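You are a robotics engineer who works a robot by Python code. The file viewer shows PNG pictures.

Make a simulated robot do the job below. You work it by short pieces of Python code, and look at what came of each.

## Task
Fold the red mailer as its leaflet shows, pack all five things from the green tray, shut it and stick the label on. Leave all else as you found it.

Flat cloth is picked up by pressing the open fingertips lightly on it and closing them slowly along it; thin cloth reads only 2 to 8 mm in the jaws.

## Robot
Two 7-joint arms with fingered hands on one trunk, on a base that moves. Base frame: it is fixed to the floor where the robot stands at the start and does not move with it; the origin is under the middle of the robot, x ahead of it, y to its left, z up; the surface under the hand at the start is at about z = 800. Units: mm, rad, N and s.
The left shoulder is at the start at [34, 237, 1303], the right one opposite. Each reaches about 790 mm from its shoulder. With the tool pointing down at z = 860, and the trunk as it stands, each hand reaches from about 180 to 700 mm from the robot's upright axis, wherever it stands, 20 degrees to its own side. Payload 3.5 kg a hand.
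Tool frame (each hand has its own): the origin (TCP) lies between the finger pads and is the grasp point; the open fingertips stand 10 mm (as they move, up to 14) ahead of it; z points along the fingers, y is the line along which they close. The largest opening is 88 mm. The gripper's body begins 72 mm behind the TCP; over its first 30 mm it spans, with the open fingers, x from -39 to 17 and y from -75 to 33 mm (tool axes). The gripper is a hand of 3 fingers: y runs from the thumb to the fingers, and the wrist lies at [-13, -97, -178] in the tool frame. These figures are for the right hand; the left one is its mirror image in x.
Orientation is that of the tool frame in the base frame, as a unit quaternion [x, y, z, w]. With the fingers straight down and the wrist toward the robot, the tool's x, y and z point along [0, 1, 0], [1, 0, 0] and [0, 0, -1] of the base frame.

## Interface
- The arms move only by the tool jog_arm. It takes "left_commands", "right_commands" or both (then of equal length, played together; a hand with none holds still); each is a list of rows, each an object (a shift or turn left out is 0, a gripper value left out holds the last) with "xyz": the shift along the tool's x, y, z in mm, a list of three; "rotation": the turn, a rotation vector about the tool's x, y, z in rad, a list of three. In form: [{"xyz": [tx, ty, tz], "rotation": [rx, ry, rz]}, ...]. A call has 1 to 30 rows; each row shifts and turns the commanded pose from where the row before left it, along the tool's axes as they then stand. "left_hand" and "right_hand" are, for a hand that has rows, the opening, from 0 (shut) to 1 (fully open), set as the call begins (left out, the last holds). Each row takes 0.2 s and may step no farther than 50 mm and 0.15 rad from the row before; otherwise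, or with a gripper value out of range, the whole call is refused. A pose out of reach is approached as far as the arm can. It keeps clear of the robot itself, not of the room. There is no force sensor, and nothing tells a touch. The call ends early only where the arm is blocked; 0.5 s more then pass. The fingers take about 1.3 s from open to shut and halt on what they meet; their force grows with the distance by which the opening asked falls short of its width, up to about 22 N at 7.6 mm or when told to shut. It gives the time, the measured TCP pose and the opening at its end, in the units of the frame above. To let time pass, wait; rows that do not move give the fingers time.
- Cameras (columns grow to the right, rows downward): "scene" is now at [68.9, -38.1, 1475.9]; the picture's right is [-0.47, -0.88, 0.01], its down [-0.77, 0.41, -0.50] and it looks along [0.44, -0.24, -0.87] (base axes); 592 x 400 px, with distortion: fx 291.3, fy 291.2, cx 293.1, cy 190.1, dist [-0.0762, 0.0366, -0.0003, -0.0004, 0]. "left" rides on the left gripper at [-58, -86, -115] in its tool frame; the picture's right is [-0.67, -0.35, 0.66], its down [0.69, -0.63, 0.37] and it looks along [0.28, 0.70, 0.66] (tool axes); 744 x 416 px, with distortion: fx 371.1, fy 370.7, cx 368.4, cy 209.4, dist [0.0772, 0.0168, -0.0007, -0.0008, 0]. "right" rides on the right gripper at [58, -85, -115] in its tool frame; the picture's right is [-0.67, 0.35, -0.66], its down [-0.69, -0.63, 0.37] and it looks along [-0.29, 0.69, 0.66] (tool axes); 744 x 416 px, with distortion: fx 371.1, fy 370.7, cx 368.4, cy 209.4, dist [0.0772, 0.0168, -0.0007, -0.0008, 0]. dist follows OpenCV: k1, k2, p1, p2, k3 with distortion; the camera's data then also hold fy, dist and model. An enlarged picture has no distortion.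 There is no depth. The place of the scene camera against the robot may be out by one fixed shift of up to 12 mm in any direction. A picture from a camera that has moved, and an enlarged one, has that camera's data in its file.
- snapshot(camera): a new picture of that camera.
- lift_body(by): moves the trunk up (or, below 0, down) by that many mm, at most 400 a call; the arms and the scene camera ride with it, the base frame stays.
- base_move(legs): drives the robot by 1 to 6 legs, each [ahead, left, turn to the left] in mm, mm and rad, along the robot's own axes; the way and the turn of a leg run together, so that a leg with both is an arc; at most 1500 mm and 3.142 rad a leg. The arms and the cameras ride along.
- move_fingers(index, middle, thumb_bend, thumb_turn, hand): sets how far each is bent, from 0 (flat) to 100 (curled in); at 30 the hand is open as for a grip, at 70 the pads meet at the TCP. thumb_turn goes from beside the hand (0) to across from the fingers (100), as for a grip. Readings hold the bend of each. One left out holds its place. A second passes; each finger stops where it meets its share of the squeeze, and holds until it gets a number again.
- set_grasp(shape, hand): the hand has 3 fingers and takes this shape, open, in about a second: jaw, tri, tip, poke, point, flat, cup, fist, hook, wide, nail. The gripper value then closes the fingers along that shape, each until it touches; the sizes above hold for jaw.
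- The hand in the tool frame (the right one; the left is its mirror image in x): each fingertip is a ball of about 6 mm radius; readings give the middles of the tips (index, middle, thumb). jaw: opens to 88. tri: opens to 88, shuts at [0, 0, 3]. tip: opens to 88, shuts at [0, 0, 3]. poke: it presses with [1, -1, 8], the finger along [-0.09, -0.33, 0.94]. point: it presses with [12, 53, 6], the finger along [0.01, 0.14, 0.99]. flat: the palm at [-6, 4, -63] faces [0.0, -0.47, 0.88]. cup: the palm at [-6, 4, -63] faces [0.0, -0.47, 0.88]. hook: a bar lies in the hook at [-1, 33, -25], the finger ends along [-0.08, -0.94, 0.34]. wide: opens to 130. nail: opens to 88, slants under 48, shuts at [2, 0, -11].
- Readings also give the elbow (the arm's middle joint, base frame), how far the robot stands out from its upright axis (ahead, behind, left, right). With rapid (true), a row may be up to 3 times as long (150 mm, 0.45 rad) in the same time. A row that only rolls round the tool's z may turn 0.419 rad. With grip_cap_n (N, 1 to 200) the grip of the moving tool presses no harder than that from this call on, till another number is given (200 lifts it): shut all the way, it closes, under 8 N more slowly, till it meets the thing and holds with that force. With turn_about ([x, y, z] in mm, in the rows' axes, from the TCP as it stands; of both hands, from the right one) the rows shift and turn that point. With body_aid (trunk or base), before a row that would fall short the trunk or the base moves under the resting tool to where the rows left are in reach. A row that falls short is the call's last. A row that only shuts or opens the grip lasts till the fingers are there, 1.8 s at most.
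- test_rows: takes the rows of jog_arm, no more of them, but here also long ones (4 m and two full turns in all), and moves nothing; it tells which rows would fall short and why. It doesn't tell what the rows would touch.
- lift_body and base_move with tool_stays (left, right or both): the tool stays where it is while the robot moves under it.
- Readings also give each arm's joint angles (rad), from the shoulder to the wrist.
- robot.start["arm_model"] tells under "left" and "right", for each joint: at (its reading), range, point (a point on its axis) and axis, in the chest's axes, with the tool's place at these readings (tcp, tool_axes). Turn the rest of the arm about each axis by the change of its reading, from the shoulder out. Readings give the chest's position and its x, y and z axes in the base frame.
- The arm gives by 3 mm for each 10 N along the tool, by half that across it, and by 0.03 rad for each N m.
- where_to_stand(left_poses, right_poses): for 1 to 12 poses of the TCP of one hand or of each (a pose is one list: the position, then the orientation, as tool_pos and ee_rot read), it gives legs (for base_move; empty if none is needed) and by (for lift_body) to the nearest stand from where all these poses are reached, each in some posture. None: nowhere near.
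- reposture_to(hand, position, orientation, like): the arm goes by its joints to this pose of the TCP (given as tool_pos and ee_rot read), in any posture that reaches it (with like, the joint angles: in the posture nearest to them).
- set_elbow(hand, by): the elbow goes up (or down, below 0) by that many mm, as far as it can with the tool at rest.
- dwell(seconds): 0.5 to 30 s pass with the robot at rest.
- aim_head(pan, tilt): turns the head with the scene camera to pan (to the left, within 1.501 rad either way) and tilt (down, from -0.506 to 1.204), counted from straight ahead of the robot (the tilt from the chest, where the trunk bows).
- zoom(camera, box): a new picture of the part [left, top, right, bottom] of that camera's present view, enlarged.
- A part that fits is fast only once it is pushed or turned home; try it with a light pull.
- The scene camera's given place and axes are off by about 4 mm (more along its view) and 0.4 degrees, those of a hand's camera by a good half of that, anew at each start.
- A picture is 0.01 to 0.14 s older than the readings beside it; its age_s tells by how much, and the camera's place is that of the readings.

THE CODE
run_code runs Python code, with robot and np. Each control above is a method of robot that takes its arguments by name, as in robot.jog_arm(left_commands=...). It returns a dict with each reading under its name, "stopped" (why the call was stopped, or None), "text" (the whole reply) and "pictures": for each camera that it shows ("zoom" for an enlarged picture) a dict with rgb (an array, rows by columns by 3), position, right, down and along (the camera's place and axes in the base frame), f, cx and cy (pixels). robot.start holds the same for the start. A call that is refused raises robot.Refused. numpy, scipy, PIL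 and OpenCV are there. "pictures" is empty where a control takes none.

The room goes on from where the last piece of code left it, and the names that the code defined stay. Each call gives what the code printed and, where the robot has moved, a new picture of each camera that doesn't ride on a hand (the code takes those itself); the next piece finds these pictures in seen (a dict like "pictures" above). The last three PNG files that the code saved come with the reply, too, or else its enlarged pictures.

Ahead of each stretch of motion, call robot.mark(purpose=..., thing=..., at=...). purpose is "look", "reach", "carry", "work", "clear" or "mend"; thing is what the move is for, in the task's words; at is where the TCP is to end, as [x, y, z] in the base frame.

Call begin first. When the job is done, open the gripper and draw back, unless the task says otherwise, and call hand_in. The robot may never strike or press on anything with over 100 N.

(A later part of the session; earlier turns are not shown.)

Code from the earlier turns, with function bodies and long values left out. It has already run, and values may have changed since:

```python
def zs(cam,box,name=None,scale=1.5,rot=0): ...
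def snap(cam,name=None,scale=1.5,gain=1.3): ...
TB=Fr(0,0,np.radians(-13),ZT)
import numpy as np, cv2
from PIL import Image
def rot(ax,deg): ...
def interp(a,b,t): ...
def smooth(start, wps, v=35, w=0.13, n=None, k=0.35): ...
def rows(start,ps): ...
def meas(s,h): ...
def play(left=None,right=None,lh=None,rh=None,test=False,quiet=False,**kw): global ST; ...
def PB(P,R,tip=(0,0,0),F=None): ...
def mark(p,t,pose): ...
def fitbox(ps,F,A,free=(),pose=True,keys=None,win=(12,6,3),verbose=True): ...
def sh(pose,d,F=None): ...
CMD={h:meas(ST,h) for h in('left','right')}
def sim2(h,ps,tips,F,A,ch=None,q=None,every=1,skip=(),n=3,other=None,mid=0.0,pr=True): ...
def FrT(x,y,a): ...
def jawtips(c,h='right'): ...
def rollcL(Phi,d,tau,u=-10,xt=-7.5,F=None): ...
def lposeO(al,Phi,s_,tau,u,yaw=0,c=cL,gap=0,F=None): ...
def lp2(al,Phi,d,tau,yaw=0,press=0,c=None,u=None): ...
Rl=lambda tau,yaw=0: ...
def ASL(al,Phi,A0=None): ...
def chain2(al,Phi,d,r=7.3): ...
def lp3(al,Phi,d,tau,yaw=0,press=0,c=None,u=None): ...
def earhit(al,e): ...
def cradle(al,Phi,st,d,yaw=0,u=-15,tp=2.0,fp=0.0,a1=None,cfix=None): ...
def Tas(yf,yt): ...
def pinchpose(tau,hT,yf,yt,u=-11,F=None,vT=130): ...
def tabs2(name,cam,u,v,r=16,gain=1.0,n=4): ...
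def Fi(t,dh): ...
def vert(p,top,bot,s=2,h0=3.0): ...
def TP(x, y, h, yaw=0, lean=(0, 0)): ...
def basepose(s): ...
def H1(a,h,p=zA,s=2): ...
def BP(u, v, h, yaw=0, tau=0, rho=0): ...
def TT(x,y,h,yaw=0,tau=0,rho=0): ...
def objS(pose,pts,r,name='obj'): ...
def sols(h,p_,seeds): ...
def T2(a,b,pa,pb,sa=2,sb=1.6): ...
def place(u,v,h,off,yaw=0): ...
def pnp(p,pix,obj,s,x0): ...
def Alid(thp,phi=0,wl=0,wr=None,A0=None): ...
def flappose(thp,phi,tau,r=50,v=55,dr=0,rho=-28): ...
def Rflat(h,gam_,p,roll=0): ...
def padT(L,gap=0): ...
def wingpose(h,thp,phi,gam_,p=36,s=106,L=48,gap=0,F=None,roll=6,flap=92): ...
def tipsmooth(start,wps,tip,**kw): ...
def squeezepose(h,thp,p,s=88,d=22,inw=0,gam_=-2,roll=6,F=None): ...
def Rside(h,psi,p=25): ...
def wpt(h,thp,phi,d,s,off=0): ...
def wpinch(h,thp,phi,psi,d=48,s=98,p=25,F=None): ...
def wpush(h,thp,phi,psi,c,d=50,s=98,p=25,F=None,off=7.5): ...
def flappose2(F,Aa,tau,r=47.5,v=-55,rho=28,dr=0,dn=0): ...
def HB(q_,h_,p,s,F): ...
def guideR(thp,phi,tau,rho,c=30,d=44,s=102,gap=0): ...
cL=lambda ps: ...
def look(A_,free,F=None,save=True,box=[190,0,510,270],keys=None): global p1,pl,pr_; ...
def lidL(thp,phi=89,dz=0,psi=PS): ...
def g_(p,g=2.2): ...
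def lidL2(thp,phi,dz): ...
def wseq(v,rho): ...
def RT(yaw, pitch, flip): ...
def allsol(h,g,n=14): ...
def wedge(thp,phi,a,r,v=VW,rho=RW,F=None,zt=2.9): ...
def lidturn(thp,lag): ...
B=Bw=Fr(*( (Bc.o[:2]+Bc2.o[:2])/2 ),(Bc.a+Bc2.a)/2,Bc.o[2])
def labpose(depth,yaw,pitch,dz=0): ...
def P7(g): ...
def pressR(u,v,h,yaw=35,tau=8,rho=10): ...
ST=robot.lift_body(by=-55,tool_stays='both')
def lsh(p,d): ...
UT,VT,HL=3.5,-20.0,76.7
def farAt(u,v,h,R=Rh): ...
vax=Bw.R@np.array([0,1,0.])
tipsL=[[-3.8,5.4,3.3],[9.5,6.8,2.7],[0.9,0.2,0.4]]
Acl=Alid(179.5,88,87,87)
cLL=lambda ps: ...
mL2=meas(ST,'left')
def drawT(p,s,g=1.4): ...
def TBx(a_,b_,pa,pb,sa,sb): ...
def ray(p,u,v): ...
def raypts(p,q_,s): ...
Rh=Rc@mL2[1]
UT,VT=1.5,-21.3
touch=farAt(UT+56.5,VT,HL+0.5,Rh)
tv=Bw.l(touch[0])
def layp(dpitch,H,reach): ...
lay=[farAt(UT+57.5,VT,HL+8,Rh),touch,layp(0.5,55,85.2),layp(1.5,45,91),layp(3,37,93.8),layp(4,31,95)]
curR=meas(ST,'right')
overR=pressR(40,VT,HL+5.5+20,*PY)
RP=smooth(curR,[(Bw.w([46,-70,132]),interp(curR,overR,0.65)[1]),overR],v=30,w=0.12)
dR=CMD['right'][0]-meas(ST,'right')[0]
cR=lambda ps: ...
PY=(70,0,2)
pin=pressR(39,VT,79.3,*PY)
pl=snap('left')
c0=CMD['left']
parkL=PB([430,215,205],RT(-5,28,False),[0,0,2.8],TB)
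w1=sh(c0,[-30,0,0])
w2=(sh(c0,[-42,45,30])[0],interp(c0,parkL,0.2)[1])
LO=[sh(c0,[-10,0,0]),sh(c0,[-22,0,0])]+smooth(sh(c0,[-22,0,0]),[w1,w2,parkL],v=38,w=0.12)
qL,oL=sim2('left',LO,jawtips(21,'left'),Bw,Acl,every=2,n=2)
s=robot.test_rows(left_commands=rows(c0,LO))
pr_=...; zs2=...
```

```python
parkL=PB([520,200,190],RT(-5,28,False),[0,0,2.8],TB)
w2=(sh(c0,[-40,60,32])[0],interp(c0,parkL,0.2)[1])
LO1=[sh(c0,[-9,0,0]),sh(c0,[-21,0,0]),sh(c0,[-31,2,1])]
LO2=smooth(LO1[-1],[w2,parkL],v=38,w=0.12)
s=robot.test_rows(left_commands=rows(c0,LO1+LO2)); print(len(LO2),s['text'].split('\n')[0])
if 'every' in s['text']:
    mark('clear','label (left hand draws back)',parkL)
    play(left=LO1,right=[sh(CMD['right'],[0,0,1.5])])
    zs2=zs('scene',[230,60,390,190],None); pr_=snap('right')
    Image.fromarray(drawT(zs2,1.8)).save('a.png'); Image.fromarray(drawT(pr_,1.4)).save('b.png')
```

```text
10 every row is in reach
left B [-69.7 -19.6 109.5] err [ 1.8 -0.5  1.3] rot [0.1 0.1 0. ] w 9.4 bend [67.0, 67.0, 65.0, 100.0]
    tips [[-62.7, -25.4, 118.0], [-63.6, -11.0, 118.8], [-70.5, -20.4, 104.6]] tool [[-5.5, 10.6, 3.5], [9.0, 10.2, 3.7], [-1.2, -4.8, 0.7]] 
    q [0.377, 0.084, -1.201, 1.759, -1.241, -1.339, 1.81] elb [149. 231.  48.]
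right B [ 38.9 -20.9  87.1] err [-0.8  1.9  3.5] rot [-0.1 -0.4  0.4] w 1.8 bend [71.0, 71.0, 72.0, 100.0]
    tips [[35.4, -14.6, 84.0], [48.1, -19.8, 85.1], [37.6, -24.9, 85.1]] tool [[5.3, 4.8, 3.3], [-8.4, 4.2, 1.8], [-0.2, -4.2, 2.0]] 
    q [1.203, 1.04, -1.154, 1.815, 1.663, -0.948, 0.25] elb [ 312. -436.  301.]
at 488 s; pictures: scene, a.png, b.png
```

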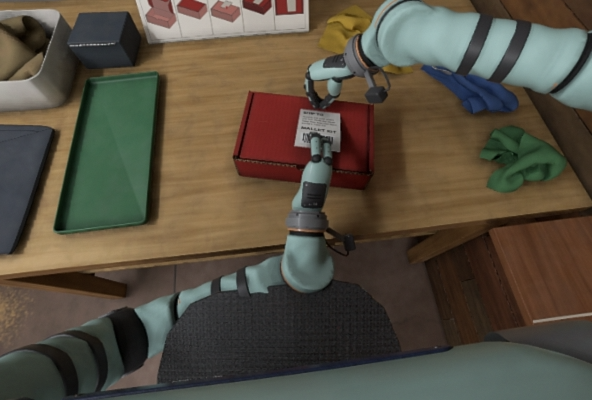

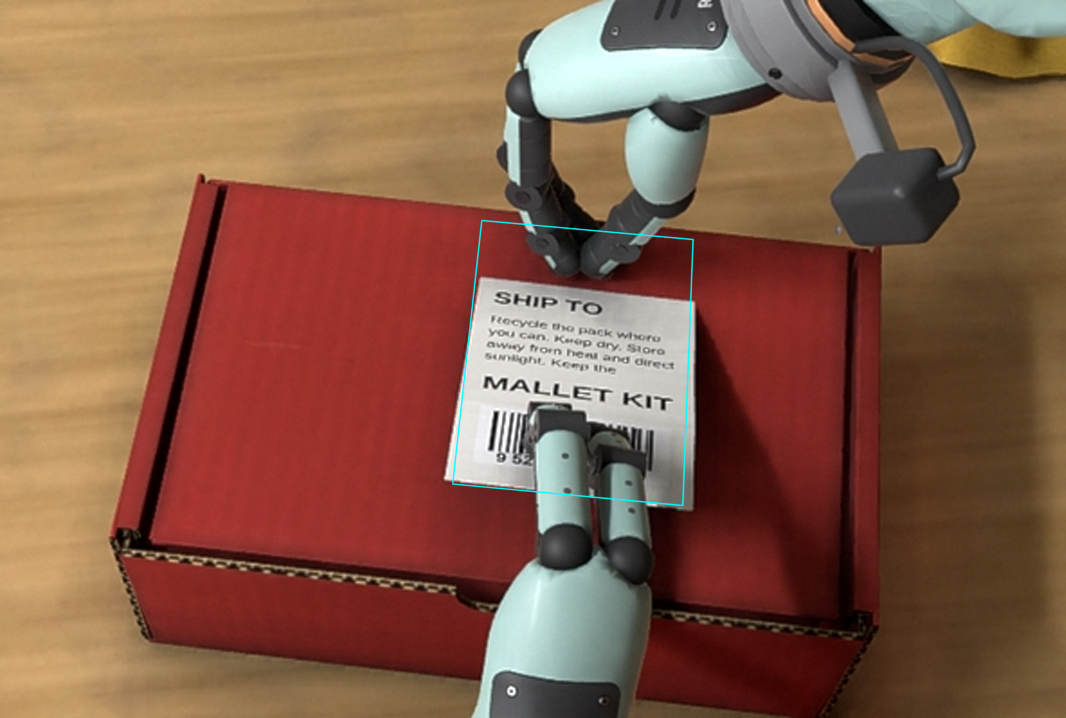

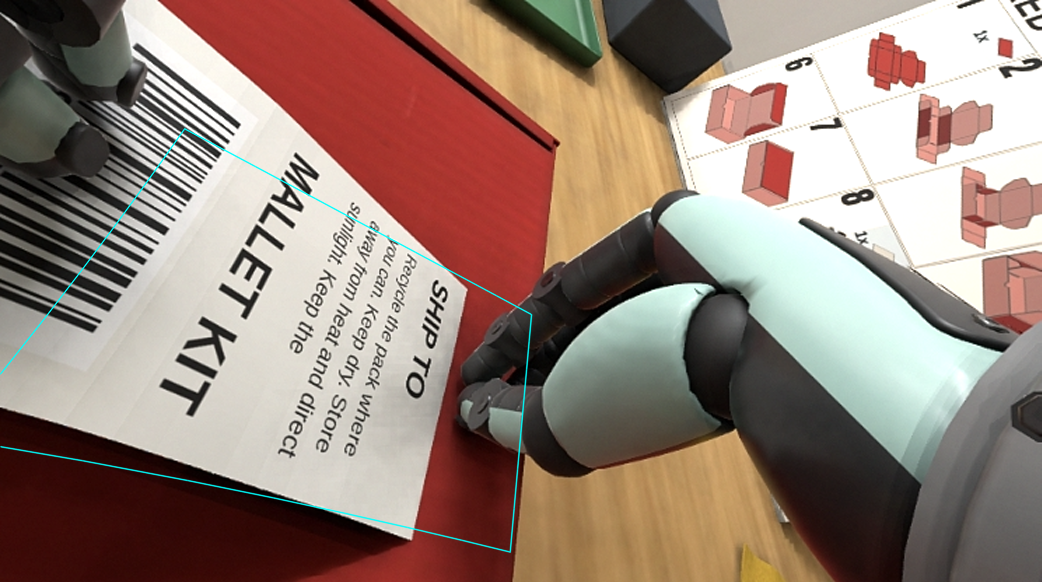

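```python
zr=zs('right',[0,0,220,170],None); Image.fromarray(cv2.resize(g_(zr,1.6),None,fx=1.4,fy=1.4,interpolation=cv2.INTER_CUBIC)).save('a.png')
zl=zs('left',[320,200,520,370],None); Image.fromarray(cv2.resize(g_(zl,3.0),None,fx=1.4,fy=1.4,interpolation=cv2.INTER_CUBIC)).save('b.png')
zs3=zs('scene',[285,100,355,165],None); Image.fromarray(cv2.resize(g_(zs3,1.4),None,fx=1.7,fy=1.7,interpolation=cv2.INTER_CUBIC)).save('c.png')
Bq,_=fitbox([zs2],FrT(474,-85,-12.5),Acl,free=(),keys=['front','outR','outL','topL','topR','back','lid'],win=(8,4,2)); print(Bw.l(Bq.o),np.degrees(Bq.a-Bw.a))
```

```text
fit n 222 med 1.03 TB [473.3 -85. ] ang -13.53 {}
[-14.73   -0.336   0.   ] -1.357655067225594
at 488 s; pictures: a.png, b.png, c.png
```

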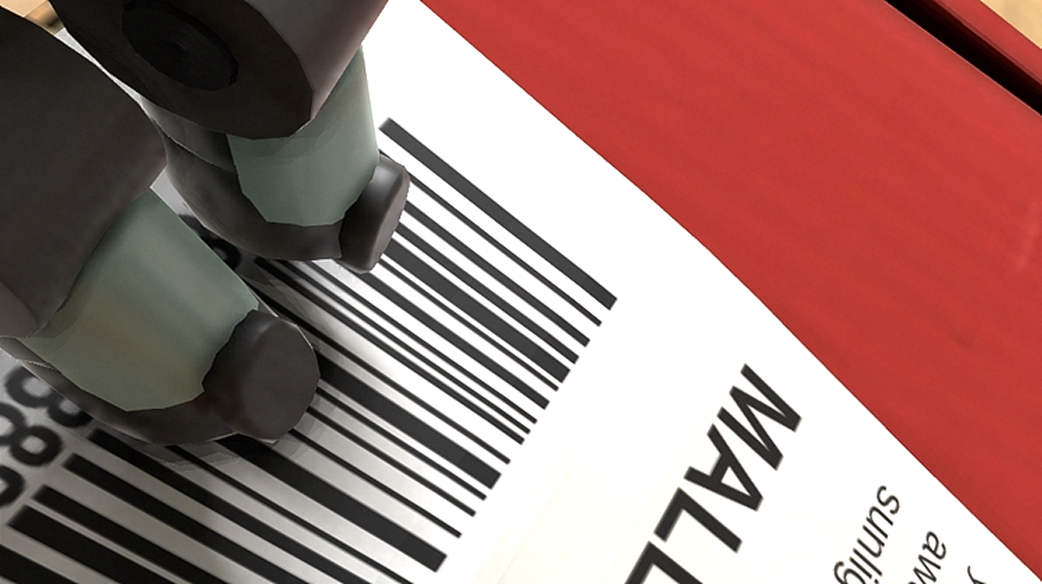

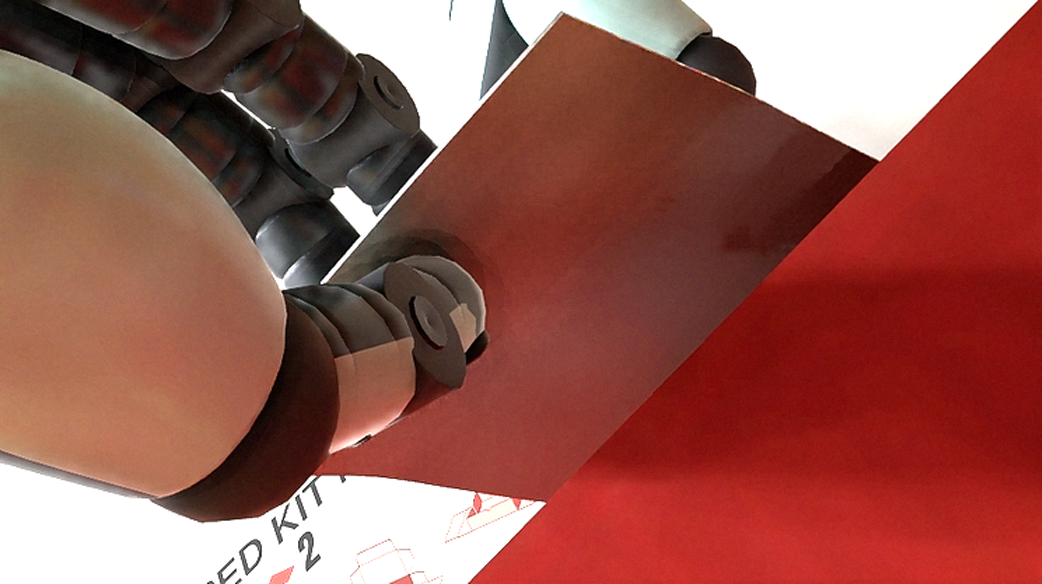

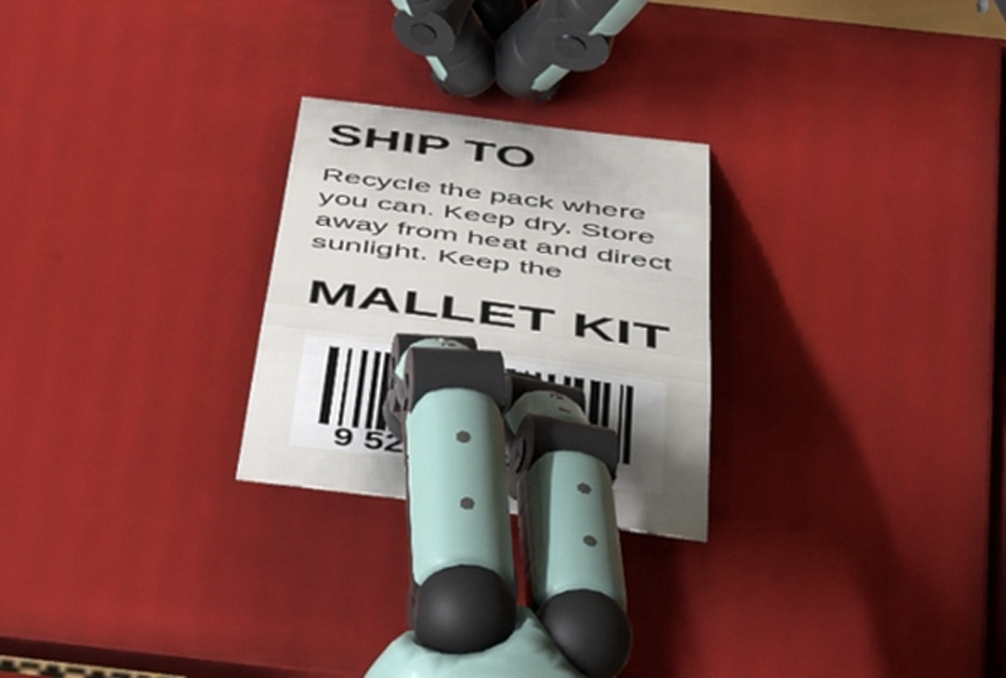

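```python
B=Bw=Bq; UT,VT=0.5,-21.0; vax=Bw.R@np.array([0,1,0.])
pr_=snap('right'); pl=snap('left')
zr=zs('right',[0,150,360,416],None); Image.fromarray(cv2.resize(g_(zr,1.2),None,fx=1.5,fy=1.5,interpolation=cv2.INTER_CUBIC)).save('a.png')
print('nr',TBx((707,541),(561,13),zs3,zl,1.7,1.4))
for nm,q_ in (('fl',(303,97)),('fr',(710,144))): print(nm,Bw.l(TB.w(np.r_[H1(q_,77.2,zs3,1.7)[:2],77.2])).round(1))
print('fr',TBx((710,144),(413,540),zs3,pr_,1.7,1.4),'fl',TBx((303,97),(467,289),zs3,pr_,1.7,1.4))
print('nl',TBx((236,480),(315,473),zs3,zl,1.7,1.4))
mL=meas(ST,'left'); print(Bw.l(mL[0]),Bw.l(mL[0]+mL[1]@np.array([-1.2,-4.8,0.7])), Bw.l(meas(ST,'right')[0]))
```

```text
nr (array([-61.3, -58.8, 108.4]), 0.9)
fl [46.  16.4 77.2]
fr [ 45.4 -59.8  77.2]
fr (array([ 44.7, -60.1,  77.1]), 0.7) fl (array([45.9, 16.2, 76. ]), 0.8)
nl (array([-50. ,  13.9,  98.3]), 4.6)
[-54.506 -20.56  109.5  ] [-55.249 -21.411 104.632] [ 54.078 -19.323  87.1  ]
at 488 s; pictures: a.png
```

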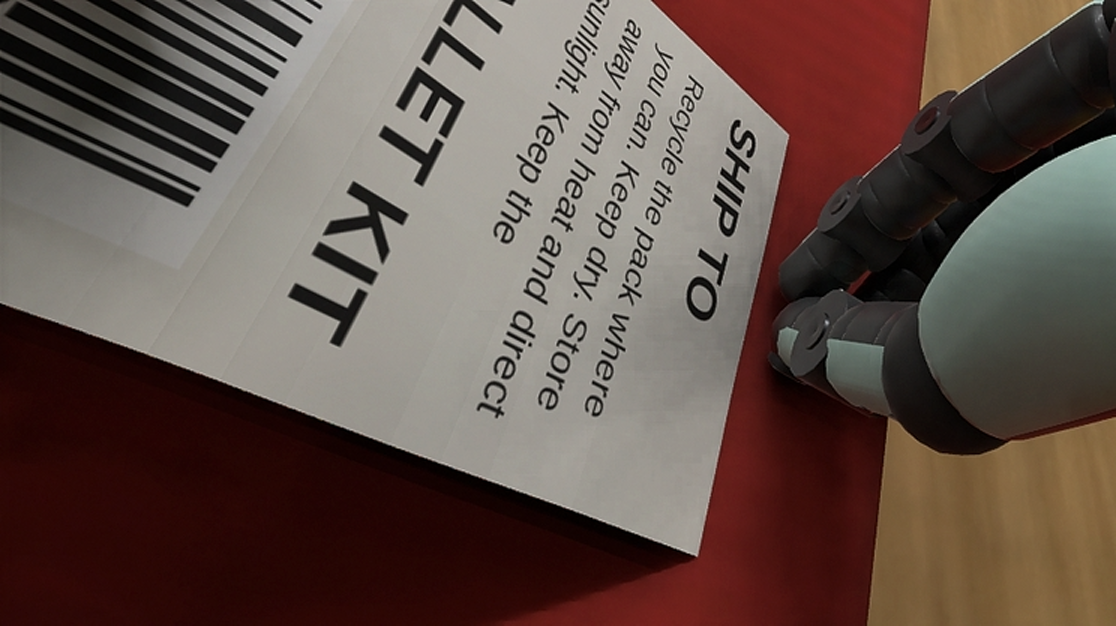

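```python
o,d=raypts(zs3,(712,358),1.7); t=(-59.4-o[1])/d[1]; 
o2,d2=raypts(zr,(226,392),1.5); t2=(-59.4-o2[1])/d2[1]; kk=o2+t2*d2; print('kink',(o+t*d).round(1),kk.round(1),TBx((712,358),(226,392),zs3,zr,1.7,1.5))
a0=np.degrees(np.arctan2(108.4-kk[2],kk[0]+61.3)); print('near slope',a0)
a0=float(np.clip(a0,8,18))
TH_=np.array([-1.2,-4.8,0.7]); dL=CMD['left'][0]-mL[0]; FU=UT+56.5
def lay2(al,be,ga,du=0,dh=0):
    r=np.radians([al,be,ga]); P=[FU-37.7*(np.cos(r[1])+np.cos(r[2]))-30.5*np.cos(r[0])-3*np.sin(r[0])+du,-21.0,77.2+37.7*(np.sin(r[1])+np.sin(r[2]))+30.5*np.sin(r[0])-3*np.cos(r[0])+dh]
    R=rot(vax,al-a0)@mL[1]; return (Bw.w(P)-R@TH_,R)
LA=[lay2(a0,19,18,-11.5,2),lay2(a0,19,18,-6,3),lay2(a0+2,19,18,0,1),lay2(21,13,12),lay2(28,8,6),lay2(35,3,2),lay2(40,0,0,0,0.5)]
print([Bw.l(p[0]+p[1]@TH_).round(1).tolist() for p in [mL]+LA])
tipsL=[[-5.5,10.6,3.5],[9.0,10.2,3.7],[-1.2,-4.8,0.7]]
qL,oL=sim2('left',LA,tipsL,Bw,Acl,every=3)
for yaw,tau,rho in ((70,0,2),(85,0,0),(85,0,8),(85,0,-8),(100,0,0)):
    for u in (8,14):
        g=pressR(u,VT,HL+5.5,yaw,tau,rho); print((yaw,tau,rho,u),end=' '); sim2('right',[g],jawtips(12),Bw,Acl,other=oL[-1],n=1)
```

```text
kink [-20.9 -59.4 102.3] [-19.9 -59.4  89.4] (array([-19.8, -60.6,  99.9]), 1.1)
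near slope 24.603277538079578
[[-55.2, -21.4, 104.6], [-55.9, -21.0, 109.7], [-50.4, -21.0, 110.7], [-44.2, -21.0, 109.7], [-46.2, -21.0, 101.6], [-46.2, -21.0, 98.1], [-45.0, -21.0, 95.5], [-43.7, -21.0, 95.0]]
0 [ 0.38  0.08 -1.2   1.76 -1.23 -1.34  1.79] e0/0 elb [151. 232.  52.] wr [221. -46.  78.] [('front:thumb2', 22), ('flap:thumb2', 23), ('lid:thumb2', 23)] 
3 [ 0.39  0.07 -1.17  1.75 -1.18 -1.31  1.76] e0/0 elb [153. 228.  52.] wr [229. -48.  81.] [('front:thumb2', 14), ('flap:thumb2', 15), ('lid:thumb2', 15)] 
6 [ 0.33 -0.02 -1.06  1.89 -0.76 -1.3   1.32] e0/0 elb [135. 204.  50.] wr [235. -50. 140.] [('lid:thumbT', 12), ('lid:thumb2', 13), ('flap:thumb2', 16)] 
(70, 0, 2, 8) 0 [ 1.17  1.09 -1.18  2.01  1.5  -0.93  0.48] e0/0 elb [ 299. -446.  306.] wr [ 438. -198.  262.] [('lid:thumbT', -2)] ('thumb1', 'index2', 15)
(70, 0, 2, 14) 0 [ 1.17  1.09 -1.18  1.98  1.52 -0.93  0.45] e0/0 elb [ 300. -445.  305.] wr [ 444. -200.  262.] [('lid:thumbT', -2)] ('thumb1', 'index2', 21)
(85, 0, 0, 8) 0 [ 1.17  1.07 -1.15  1.93  1.74 -0.96  0.04] e0/0 elb [ 302. -442.  302.] wr [ 457. -203.  263.] [('lid:thumbT', -2)] ('thumb1', 'index2', 19)
(85, 0, 0, 14) 0 [ 1.17  1.07 -1.15  1.9   1.76 -0.96  0.02] e0/0 elb [ 303. -440.  301.] wr [ 463. -205.  263.] [('lid:thumbT', -2)] ('thumb1', 'index2', 24)
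(85, 0, 8, 8) 0 [ 1.18  1.05 -1.15  1.82  1.97 -1.01 -0.06] e0/0 elb [ 307. -436.  300.] wr [ 481. -211.  260.] [('lid:middleT', -3)] ('index2', 'middleT', 23)
(85, 0, 8, 14) 0 [ 1.18  1.04 -1.14  1.8   1.99 -1.02 -0.08] e0/0 elb [ 308. -434.  299.] wr [ 487. -212.  260.] [('lid:middleT', -3)] ('index2', 'middleT', 29)
(85, 0, -8, 8) 0 [ 1.16  1.09 -1.17  2.03  1.5  -0.93  0.17] e0/0 elb [ 298. -446.  303.] wr [ 433. -195.  263.] [('lid:thumbT', -2)] ('thumb1', 'index2', 11)
(85, 0, -8, 14) 0 [ 1.16  1.08 -1.16  2.    1.52 -0.93  0.14] e0/0 elb [ 299. -444.  302.] wr [ 439. -197.  263.] [('lid:thumbT', -2)] ('thumb1', 'index2', 16)
(100, 0, 0, 8) 0 [ 1.18  1.03 -1.13  1.82  2.02 -1.07 -0.34] e0/0 elb [ 310. -432.  297.] wr [ 483. -205.  263.] [('lid:thumbT', -2)] ('index2', 'middleT', 17)
(100, 0, 0, 14) 0 [ 1.18  1.02 -1.12  1.79  2.03 -1.09 -0.36] e0/0 elb [ 311. -430.  296.] wr [ 489. -206.  263.] [('lid:thumbT', -2)] ('index2', 'middleT', 22)
at 488 s; pictures: none, as the robot has not moved
```

```python
a0=12.0
LA=[lay2(a0,19,18,-11.5,2),lay2(a0,19,18,-6,3),lay2(a0+2,18,17,0,1),lay2(21,13,12),lay2(28,8,6),lay2(35,3,2),lay2(40,0,0,0,0.5)]
print([Bw.l(p[0]+p[1]@TH_).round(1).tolist() for p in [mL]+LA])
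curR=meas(ST,'right'); CMD['right']=curR; PY=(70,0,2)
RP=[sh(curR,[0,0,10]),sh(curR,[-4,0,20]),pressR(42,VT,107,*PY),pressR(32,VT,108,*PY),pressR(22,VT,106,*PY),pressR(15,VT,102,*PY),pressR(13,VT,98,*PY)]
Lrows=[CMD['left']]+cLL(LA); Rrows=RP+[RP[-1]]
s=robot.test_rows(left_commands=rows(CMD['left'],Lrows),right_commands=rows(curR,Rrows)); print(s['text'].split('\n')[0])
if 'every' in s['text']:
    mark('mend','label (it came along with the thumb; lay it back on its place)',LA[-1])
    play(left=Lrows,right=Rrows)
    zs2=zs('scene',[230,70,390,200],None); pr_=snap('right'); pl=snap('left')
    Image.fromarray(drawT(zs2,1.8)).save('a.png'); Image.fromarray(drawT(pr_,1.4)).save('b.png'); Image.fromarray(drawT(pl,1.4,2.0)).save('c.png')
```

```text
[[-55.2, -21.4, 104.6], [-56.5, -21.0, 106.5], [-51.0, -21.0, 107.5], [-45.2, -21.0, 105.3], [-46.2, -21.0, 101.6], [-46.2, -21.0, 98.1], [-45.0, -21.0, 95.5], [-43.7, -21.0, 95.0]]
every row is in reach
left B [-40.2 -19.9  98.1] err [ 2.4 -0.2  0.5] rot [ 0.2  0.1 -0.1] w 9.3 bend [67.0, 67.0, 66.0, 100.0]
    tips [[-29.9, -25.6, 102.2], [-30.6, -11.2, 103.5], [-45.0, -20.5, 92.2]] tool [[-5.5, 10.6, 3.5], [9.0, 10.2, 3.7], [-1.1, -7.5, 0.9]] 
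    q [0.36, -0.033, -1.044, 1.937, -0.579, -1.417, 1.248] elb [143. 199.  52.]
right B [ 13.5 -21.4  97.4] err [ 0.4 -0.3 -3.6] rot [0.  0.2 0.1] w 1.1 bend [69.0, 69.0, 69.0, 100.0]
    tips [[11.2, -12.4, 93.7], [24.5, -18.0, 93.0], [10.8, -27.8, 95.3]] tool [[5.1, 7.6, 3.9], [-9.4, 6.9, 4.0], [0.3, -7.0, 2.1]] 
    q [1.203, 1.101, -1.162, 2.005, 1.552, -0.969, 0.475] elb [ 301. -445.  313.]
at 490 s; pictures: scene, a.png, b.png, c.png
```

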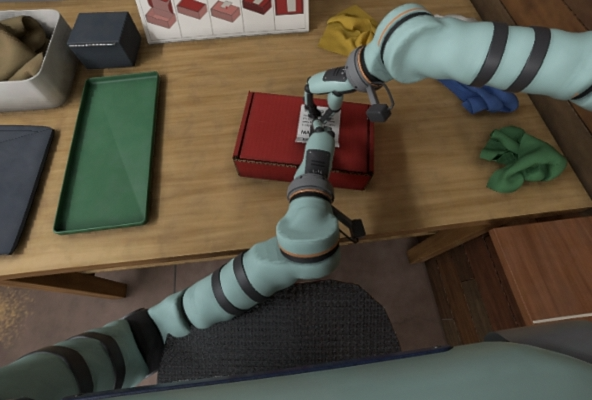

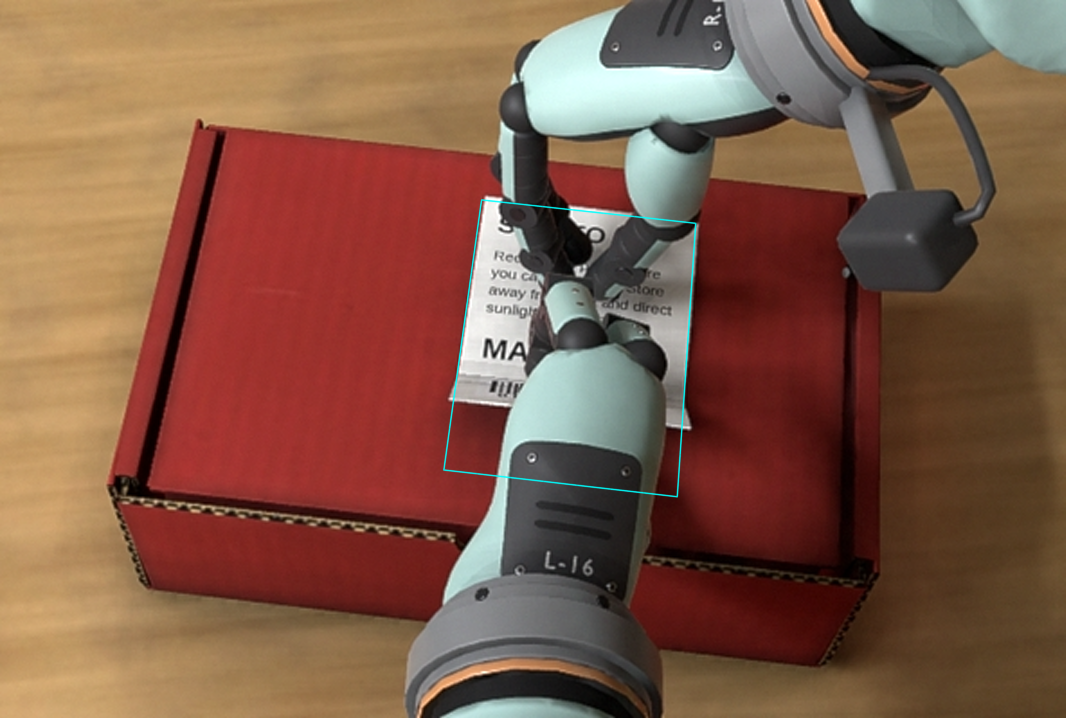

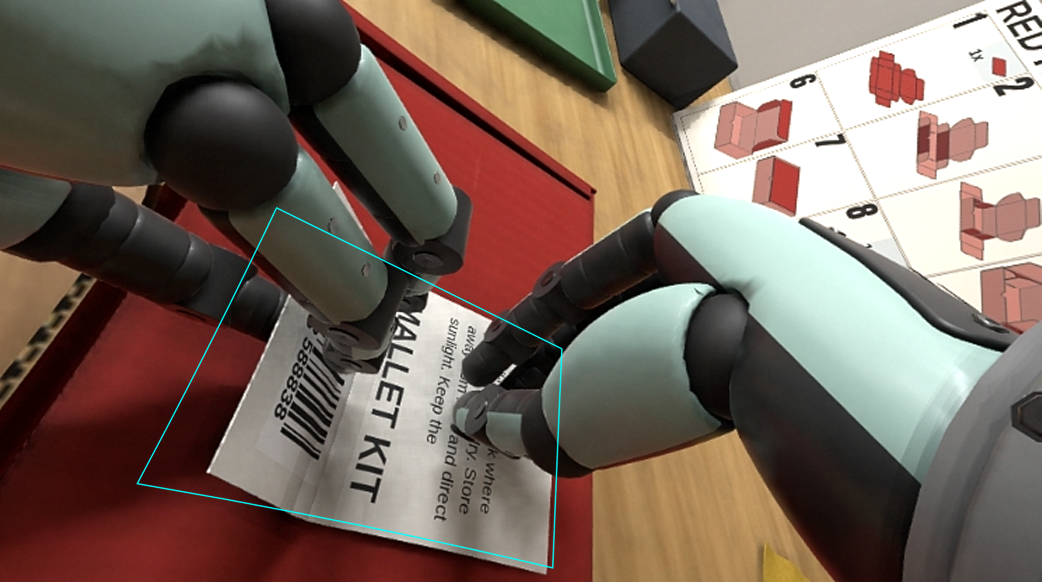

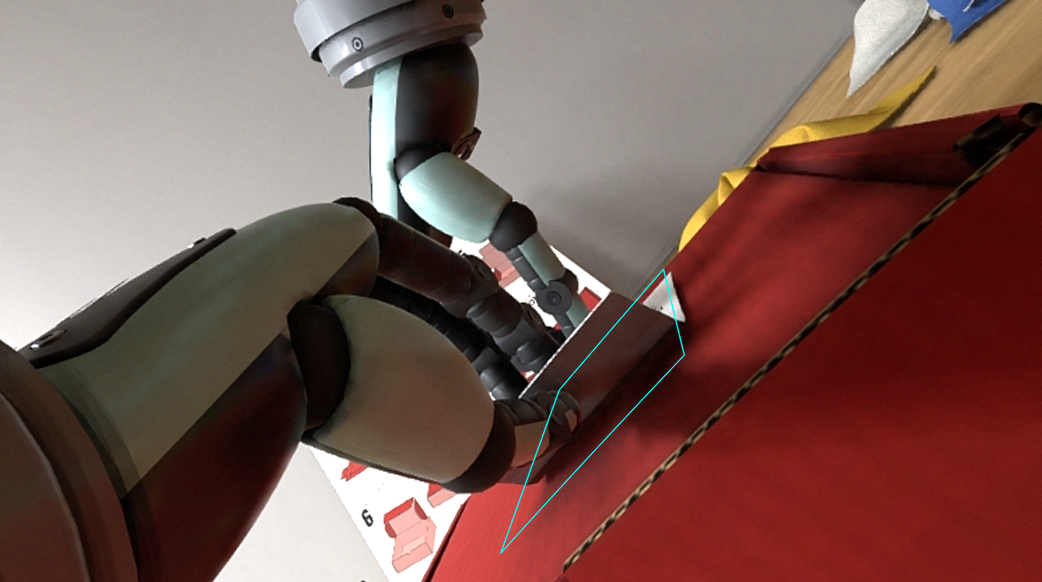

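```python
mR=meas(ST,'right'); CMD['right']=mR
pin=pressR(12,VT,78.3,*PY)
mark('work','label (press it on and hold it)',pin)
play(right=[pressR(12.5,VT,86,*PY),pressR(12,VT,81,*PY),pin,pin])
c0=CMD['left']
mark('clear','label (peel the thumb off)',sh(c0,[0,0,8]))
play(left=[sh(c0,[0,0,z]) for z in (1.5,4,6.5,8,8,8)],right=[pin],lh=(46-13)/131)
zs2=zs('scene',[230,70,390,200],None); pr_=snap('right'); pl=snap('left')
Image.fromarray(drawT(zs2,1.8)).save('a.png'); Image.fromarray(drawT(pr_,1.4)).save('b.png'); Image.fromarray(drawT(pl,1.4,2.0)).save('c.png')
```

```text
left B [-41.7 -20.4  97.3] err [ 0.9 -0.8 -0.3] rot [0.3 0.  0.1] w 9.1 bend [67.0, 67.0, 66.0, 100.0]
    tips [[-31.4, -26.1, 101.4], [-32.1, -11.7, 102.8], [-46.5, -21.0, 91.4]] tool [[-5.5, 10.6, 3.5], [9.0, 10.2, 3.7], [-1.1, -7.5, 0.9]] 
    q [0.36, -0.033, -1.042, 1.934, -0.581, -1.414, 1.251] elb [144. 197.  54.]
right B [ 12.3 -21.4  87.6] err [ 0.2 -0.4  6.3] rot [ 0.2 -0.6 -0.4] w 1.6 bend [69.0, 70.0, 69.0, 100.0]
    tips [[9.5, -13.9, 83.9], [23.4, -18.5, 84.5], [9.5, -27.8, 85.5]] tool [[5.1, 6.0, 3.9], [-9.5, 6.6, 2.9], [0.3, -7.0, 2.1]] 
    q [1.178, 1.087, -1.166, 2.002, 1.494, -0.951, 0.492] elb [ 301. -445.  306.]
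left B [-41.6 -20.2 105.7] err [ 1.  -0.5  0.1] rot [0.3 0.  0.1] w 32.1 bend [56.0, 55.0, 56.0, 100.0]
    tips [[-23.2, -27.5, 117.6], [-23.7, -12.1, 119.1], [-56.6, -17.8, 87.3]] tool [[-6.5, 21.9, 3.4], [9.0, 21.7, 3.7], [0.7, -23.6, 3.1]] 
    q [0.407, -0.021, -1.056, 1.953, -0.527, -1.48, 1.274] elb [156. 202.  56.]
right B [ 12.4 -19.6  88.1] err [0.3 1.5 6.8] rot [ 0.  -0.5 -0.2] w 3.6 bend [70.0, 70.0, 68.0, 100.0]
    tips [[9.9, -11.3, 85.5], [24.1, -17.2, 85.1], [10.7, -27.6, 86.1]] tool [[5.1, 6.9, 2.8], [-10.2, 6.3, 2.7], [-1.2, -8.1, 1.9]] 
    q [1.18, 1.087, -1.166, 2.002, 1.497, -0.955, 0.492] elb [ 301. -449.  306.]
at 492 s; pictures: scene, a.png, b.png, c.png
```

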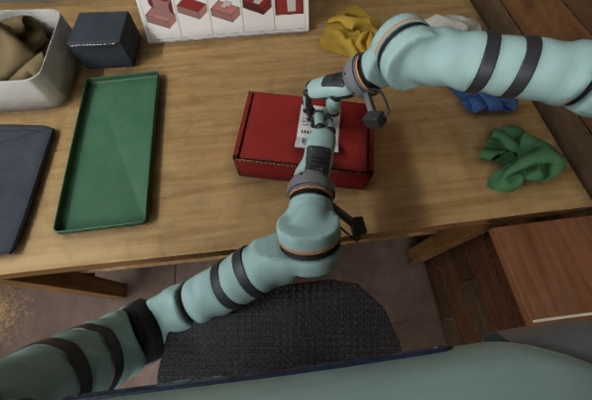

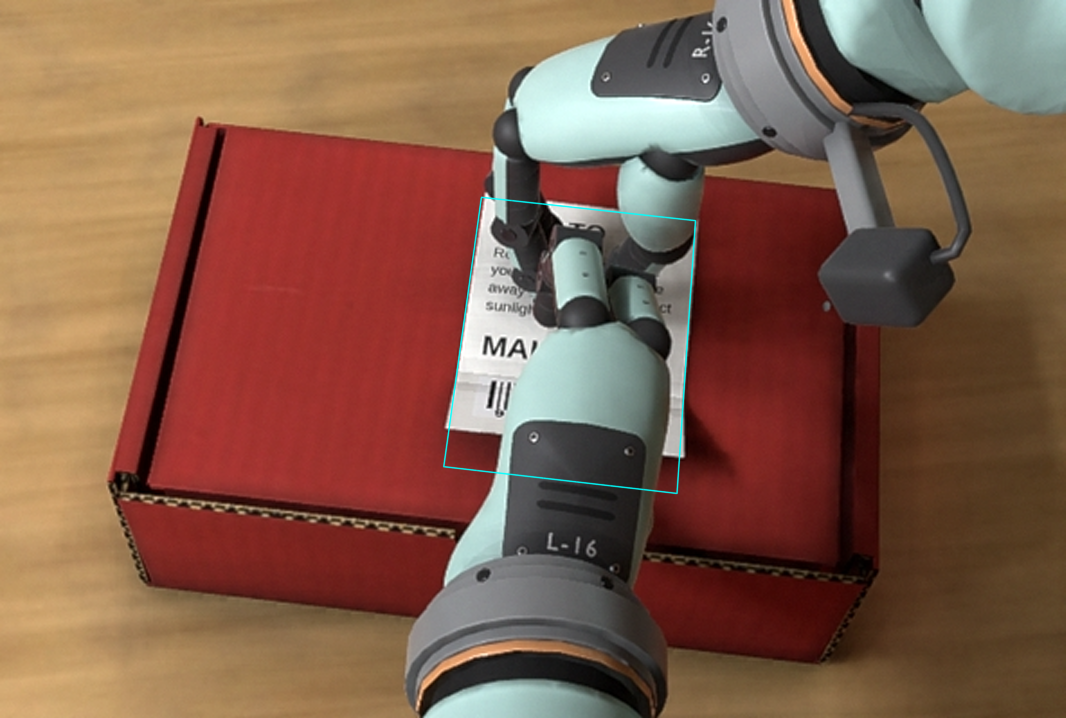

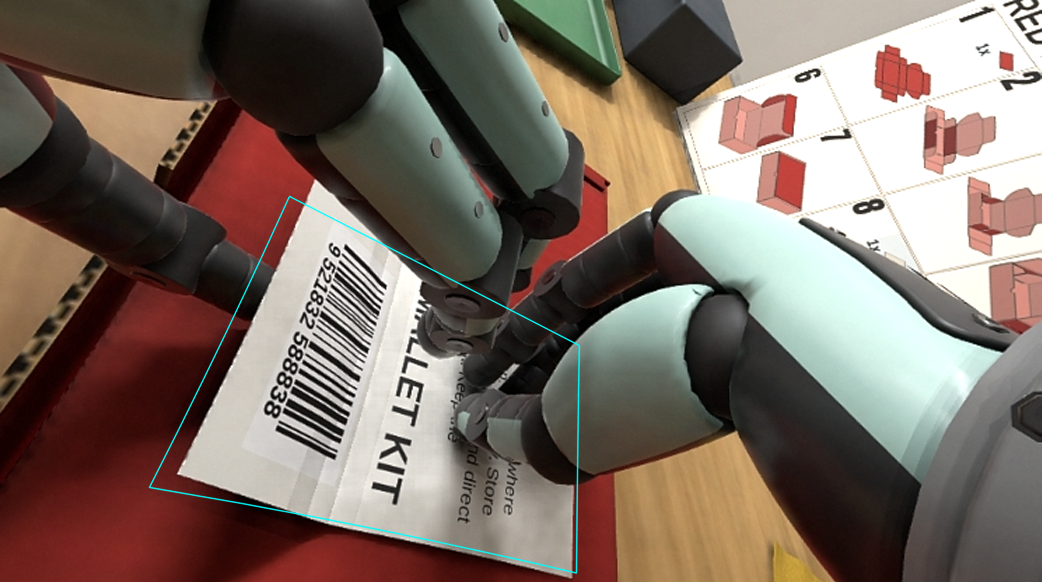

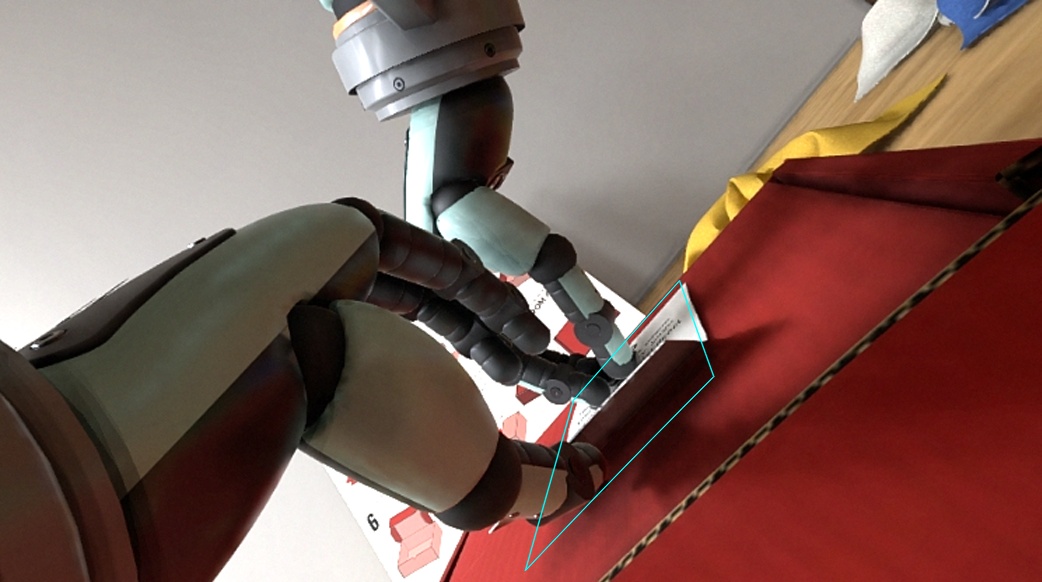

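```python
c0=CMD['left']
mark('clear','label (left hand draws back)',parkL)
play(left=[sh(c0,[-7,0,0]),sh(c0,[-16,0,1])],right=[pin])
zs2=zs('scene',[230,70,390,200],None); pr_=snap('right'); pl=snap('left')
Image.fromarray(drawT(zs2,1.8)).save('a.png'); Image.fromarray(drawT(pr_,1.4)).save('b.png'); Image.fromarray(drawT(pl,1.4,2.0)).save('c.png')
```

```text
left B [-56.2 -19.4 107.2] err [2.4 0.3 0.6] rot [ 0.1  0.  -0. ] w 32.1 bend [56.0, 55.0, 56.0, 100.0]
    tips [[-37.8, -26.7, 119.1], [-38.3, -11.3, 120.6], [-71.1, -17.0, 88.8]] tool [[-6.5, 21.9, 3.4], [9.0, 21.7, 3.7], [0.7, -23.6, 3.1]] 
    q [0.368, -0.012, -1.086, 1.998, -0.546, -1.501, 1.265] elb [148. 203.  51.]
right B [ 12.4 -19.9  87.7] err [0.3 1.1 6.4] rot [ 0.1 -0.3 -0.2] w 2.6 bend [71.0, 70.0, 69.0, 100.0]
    tips [[8.9, -13.4, 84.9], [22.4, -18.5, 85.7], [10.5, -24.5, 85.9]] tool [[5.4, 4.9, 3.0], [-9.0, 4.8, 1.7], [0.1, -4.9, 1.8]] 
    q [1.18, 1.087, -1.166, 2.002, 1.499, -0.953, 0.49] elb [ 300. -445.  303.]
at 493 s; pictures: scene, a.png, b.png, c.png
```

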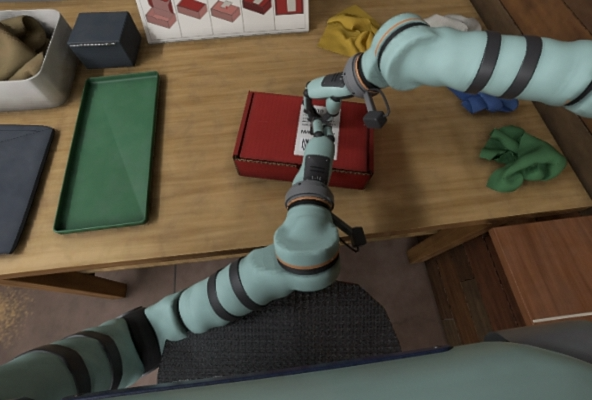

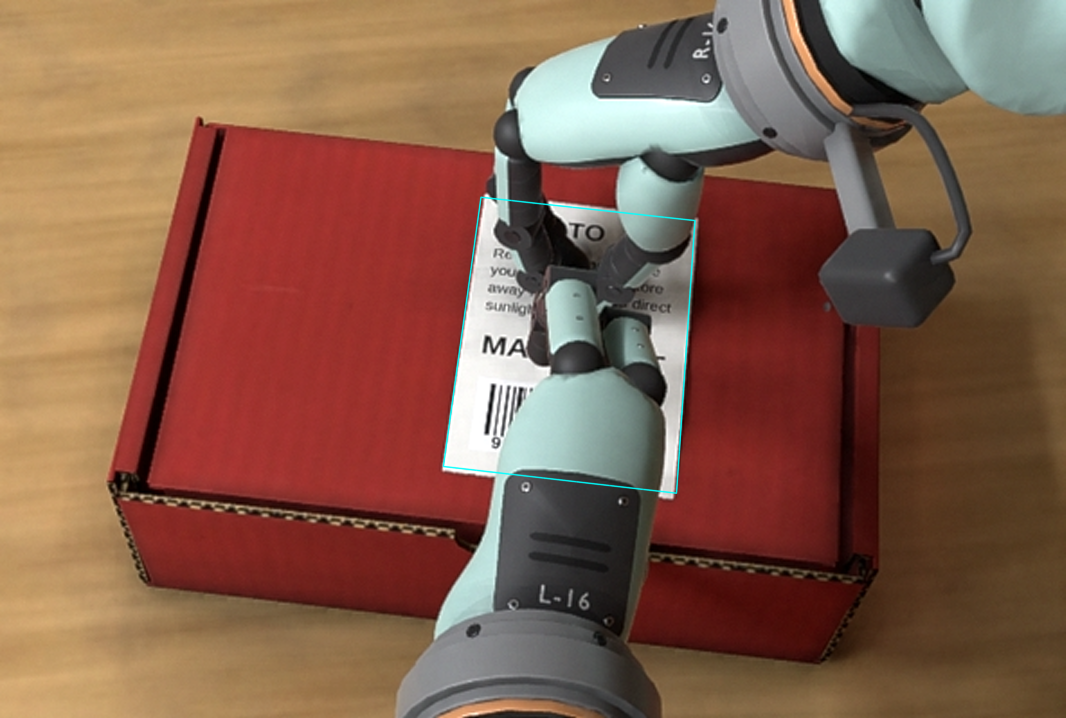

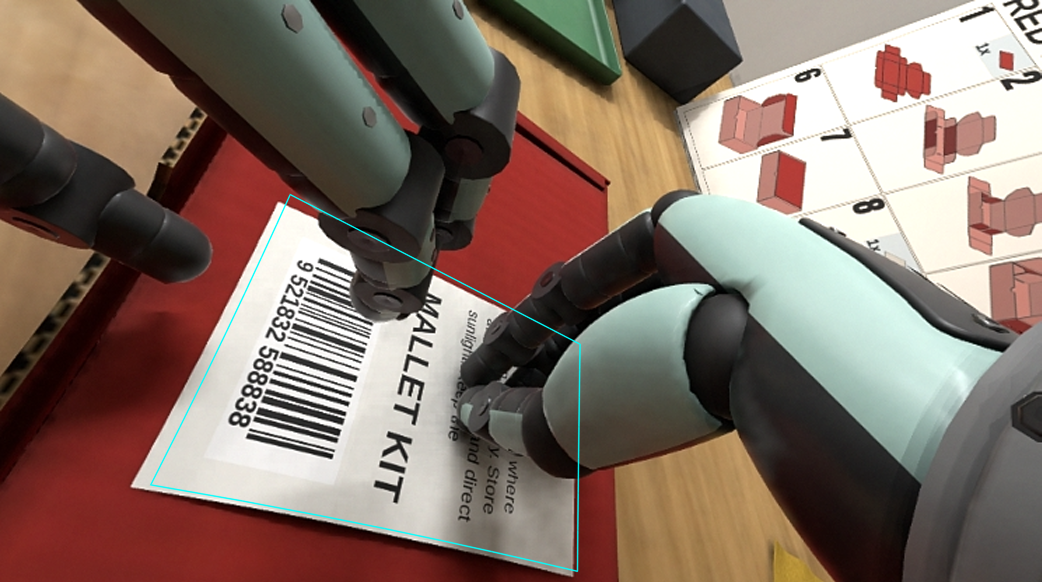

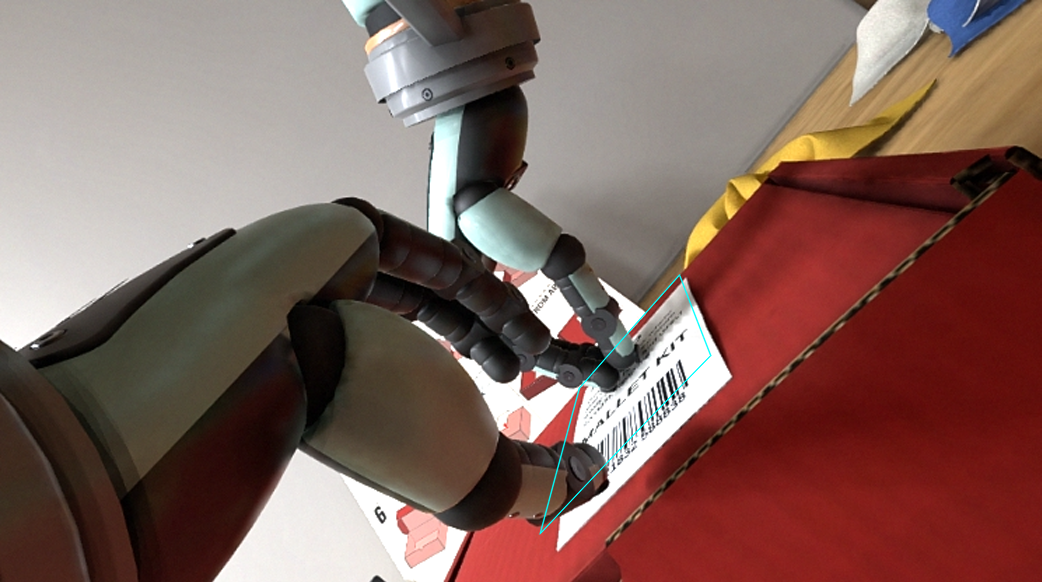

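```python
c0=CMD['left']
parkL=PB([520,200,190],RT(-5,35,False),[0,0,2.8],TB)
LO=smooth(c0,[(sh(c0,[-22,45,32])[0],interp(c0,parkL,0.15)[1]),parkL],v=38,w=0.12); print(len(LO))
PZ=(86,0,1)
def hop(u0,u1,hc): return [pressR(u0+0.35*(u1-u0),VT,96,*PZ),pressR(u0+0.85*(u1-u0),VT,94,*PZ),pressR(u1,VT,86,*PZ),pressR(u1,VT,hc,*PZ),pressR(u1,VT,hc,*PZ),pressR(u1,VT,hc,*PZ)]
R1=[pressR(12,VT,85,*PY),pressR(12,VT,93,72,0,2),pressR(9,VT,98,76,0,2)]
R2=[pressR(-4,VT,99,81,0,1),pressR(-20,VT,98,85,0,1),pressR(-33,VT,94,*PZ),pressR(-38,VT,86,*PZ)]+[pressR(-38,VT,79.0,*PZ)]*3
qL,oL=sim2('left',LO,jawtips(46,'left'),Bw,Acl,every=3,n=2)
qR,oR=sim2('right',R1+R2,jawtips(50),Bw,Acl,other=oL,n=1)
n=max(len(LO),len(R1+R2)); pad=lambda P:P+[P[-1]]*(n-len(P))
s=robot.test_rows(left_commands=rows(c0,pad(LO)),right_commands=rows(CMD['right'],pad(R1+R2))); print(s['text'].split('\n')[0])
```

```text
10
0 [ 0.35  0.02 -1.08  2.07 -0.54 -1.51  1.25] e0/0 elb [141. 217.  50.] wr [219. -29. 178.] [('front:thumbT', 17), ('flap:thumbT', 17)] 
3 [ 0.32  0.27 -0.91  2.34 -0.41 -1.45  1.2 ] e0/0 elb [144. 293.  54.] wr [240.  64. 200.] [('lid:thumbT', 50), ('flap:thumbT', 50)] 
6 [ 0.31  0.54 -0.63  2.41 -0.25 -1.26  1.26] e0/0 elb [147. 377.  83.] wr [282. 156. 208.] [('outL:thumbT', 103), ('topL:thumbT', 103)] 
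9 [ 0.27  0.75 -0.41  2.35 -0.18 -1.05  1.36] e0/0 elb [140. 435. 120.] wr [318. 230. 214.] [('table:fore', 126), ('outL:cam', 140)] 
0 [ 1.18  1.09 -1.17  1.99  1.52 -0.94  0.46] e0/0 elb [ 298. -445.  305.] wr [ 442. -199.  265.] [('lid:middleT', -2)] ('thumb1', 'index2', 37)
1 [ 1.19  1.1  -1.16  1.98  1.58 -0.95  0.4 ] e0/0 elb [ 299. -445.  310.] wr [ 445. -201.  273.] [('lid:middleT', 6)] ('index1', 'indexT', 56)
2 [ 1.2   1.1  -1.16  1.97  1.67 -0.96  0.29] e0/0 elb [ 300. -445.  313.] wr [ 449. -202.  278.] [('lid:middleT', 11)] ('index1', 'indexT', 63)
3 [ 1.2   1.11 -1.16  2.    1.7  -0.96  0.21] e0/0 elb [ 298. -446.  313.] wr [ 442. -200.  279.] [('lid:middleT', 12)] ('index1', 'indexT', 77)
4 [ 1.19  1.11 -1.16  2.04  1.72 -0.97  0.15] e0/0 elb [ 296. -448.  313.] wr [ 433. -198.  278.] [('lid:middleT', 10)] ('index1', 'index2', 106)
5 [ 1.18  1.12 -1.16  2.08  1.69 -0.96  0.17] e0/0 elb [ 294. -450.  310.] wr [ 422. -195.  274.] [('lid:middleT', 6)] ('index1', 'thumb1', 140)
6 [ 1.16  1.11 -1.17  2.09  1.65 -0.95  0.18] e0/0 elb [ 293. -450.  305.] wr [ 417. -194.  266.] [('lid:middleT', -2)] ('index1', 'cam', 156)
7 [ 1.15  1.1  -1.18  2.08  1.64 -0.94  0.18] e0/0 elb [ 293. -449.  301.] wr [ 417. -194.  259.] [('lid:thumbT', -7)] ('index1', 'cam', 174)
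8 [ 1.15  1.1  -1.18  2.08  1.64 -0.94  0.18] e0/0 elb [ 293. -449.  301.] wr [ 417. -194.  259.] [('lid:thumbT', -7)] ('index1', 'cam', 195)
9 [ 1.15  1.1  -1.18  2.08  1.64 -0.94  0.18] e0/0 elb [ 293. -449.  301.] wr [ 417. -194.  259.] [('lid:thumbT', -7)] ('index1', 'cam', 206)
every row is in reach
at 493 s; pictures: scene
```

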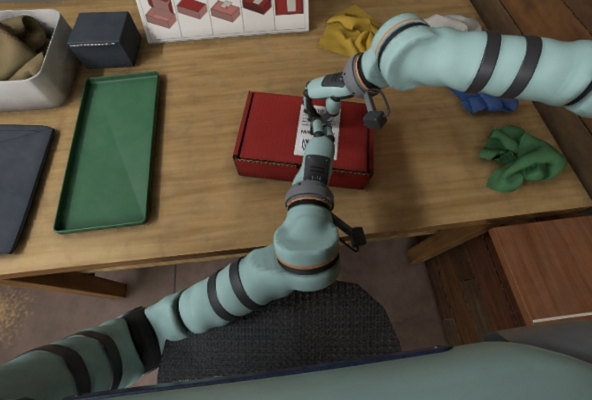

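```python
mark('clear','label (left hand draws back)',parkL)
play(left=LO[:3],right=R1,quiet=True)
prb=zs('right',[40,120,480,416],None)
mark('work','label (press it down)',R2[-1])
play(left=LO[3:],right=R2,rh=(50-13)/87)
zs2=zs('scene',[230,70,390,200],None); pr_=snap('right')
Image.fromarray(drawT(zs2,1.8)).save('a.png'); Image.fromarray(cv2.resize(g_(prb,1.4),None,fx=1.4,fy=1.4,interpolation=cv2.INTER_CUBIC)).save('b.png'); Image.fromarray(cv2.resize(g_(pr_,1.4),None,fx=1.4,fy=1.4,interpolation=cv2.INTER_CUBIC)).save('c.png')
```

```text
left B [-21.8 286.5 193.1] err [ 1.7 -1.2  1.5] rot [-0.1  0.3  0.3] w 32.1 bend [56.0, 55.0, 56.0, 100.0]
    tips [[-5.6, 282.4, 209.0], [-7.8, 297.8, 208.7], [-32.9, 285.5, 172.0]] tool [[-6.5, 21.9, 3.4], [9.0, 21.7, 3.7], [0.7, -23.6, 3.1]] 
    q [0.269, 0.745, -0.405, 2.365, -0.157, -1.061, 1.339] elb [141. 435. 119.]
right B [-38.6 -19.   84.8] err [-0.7  2.   2.8] rot [ 0.4 -0.3 -0.1] w 37.8 bend [53.0, 54.0, 53.0, 100.0]
    tips [[-42.2, 6.3, 81.9], [-28.1, 4.4, 82.3], [-40.3, -44.9, 82.7]] tool [[5.3, 25.0, 3.1], [-8.9, 24.1, 2.6], [-0.2, -26.0, 1.9]] 
    q [1.148, 1.105, -1.169, 2.101, 1.616, -0.942, 0.208] elb [ 297. -451.  303.]
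at 497 s; pictures: scene, a.png, b.png, c.png
```

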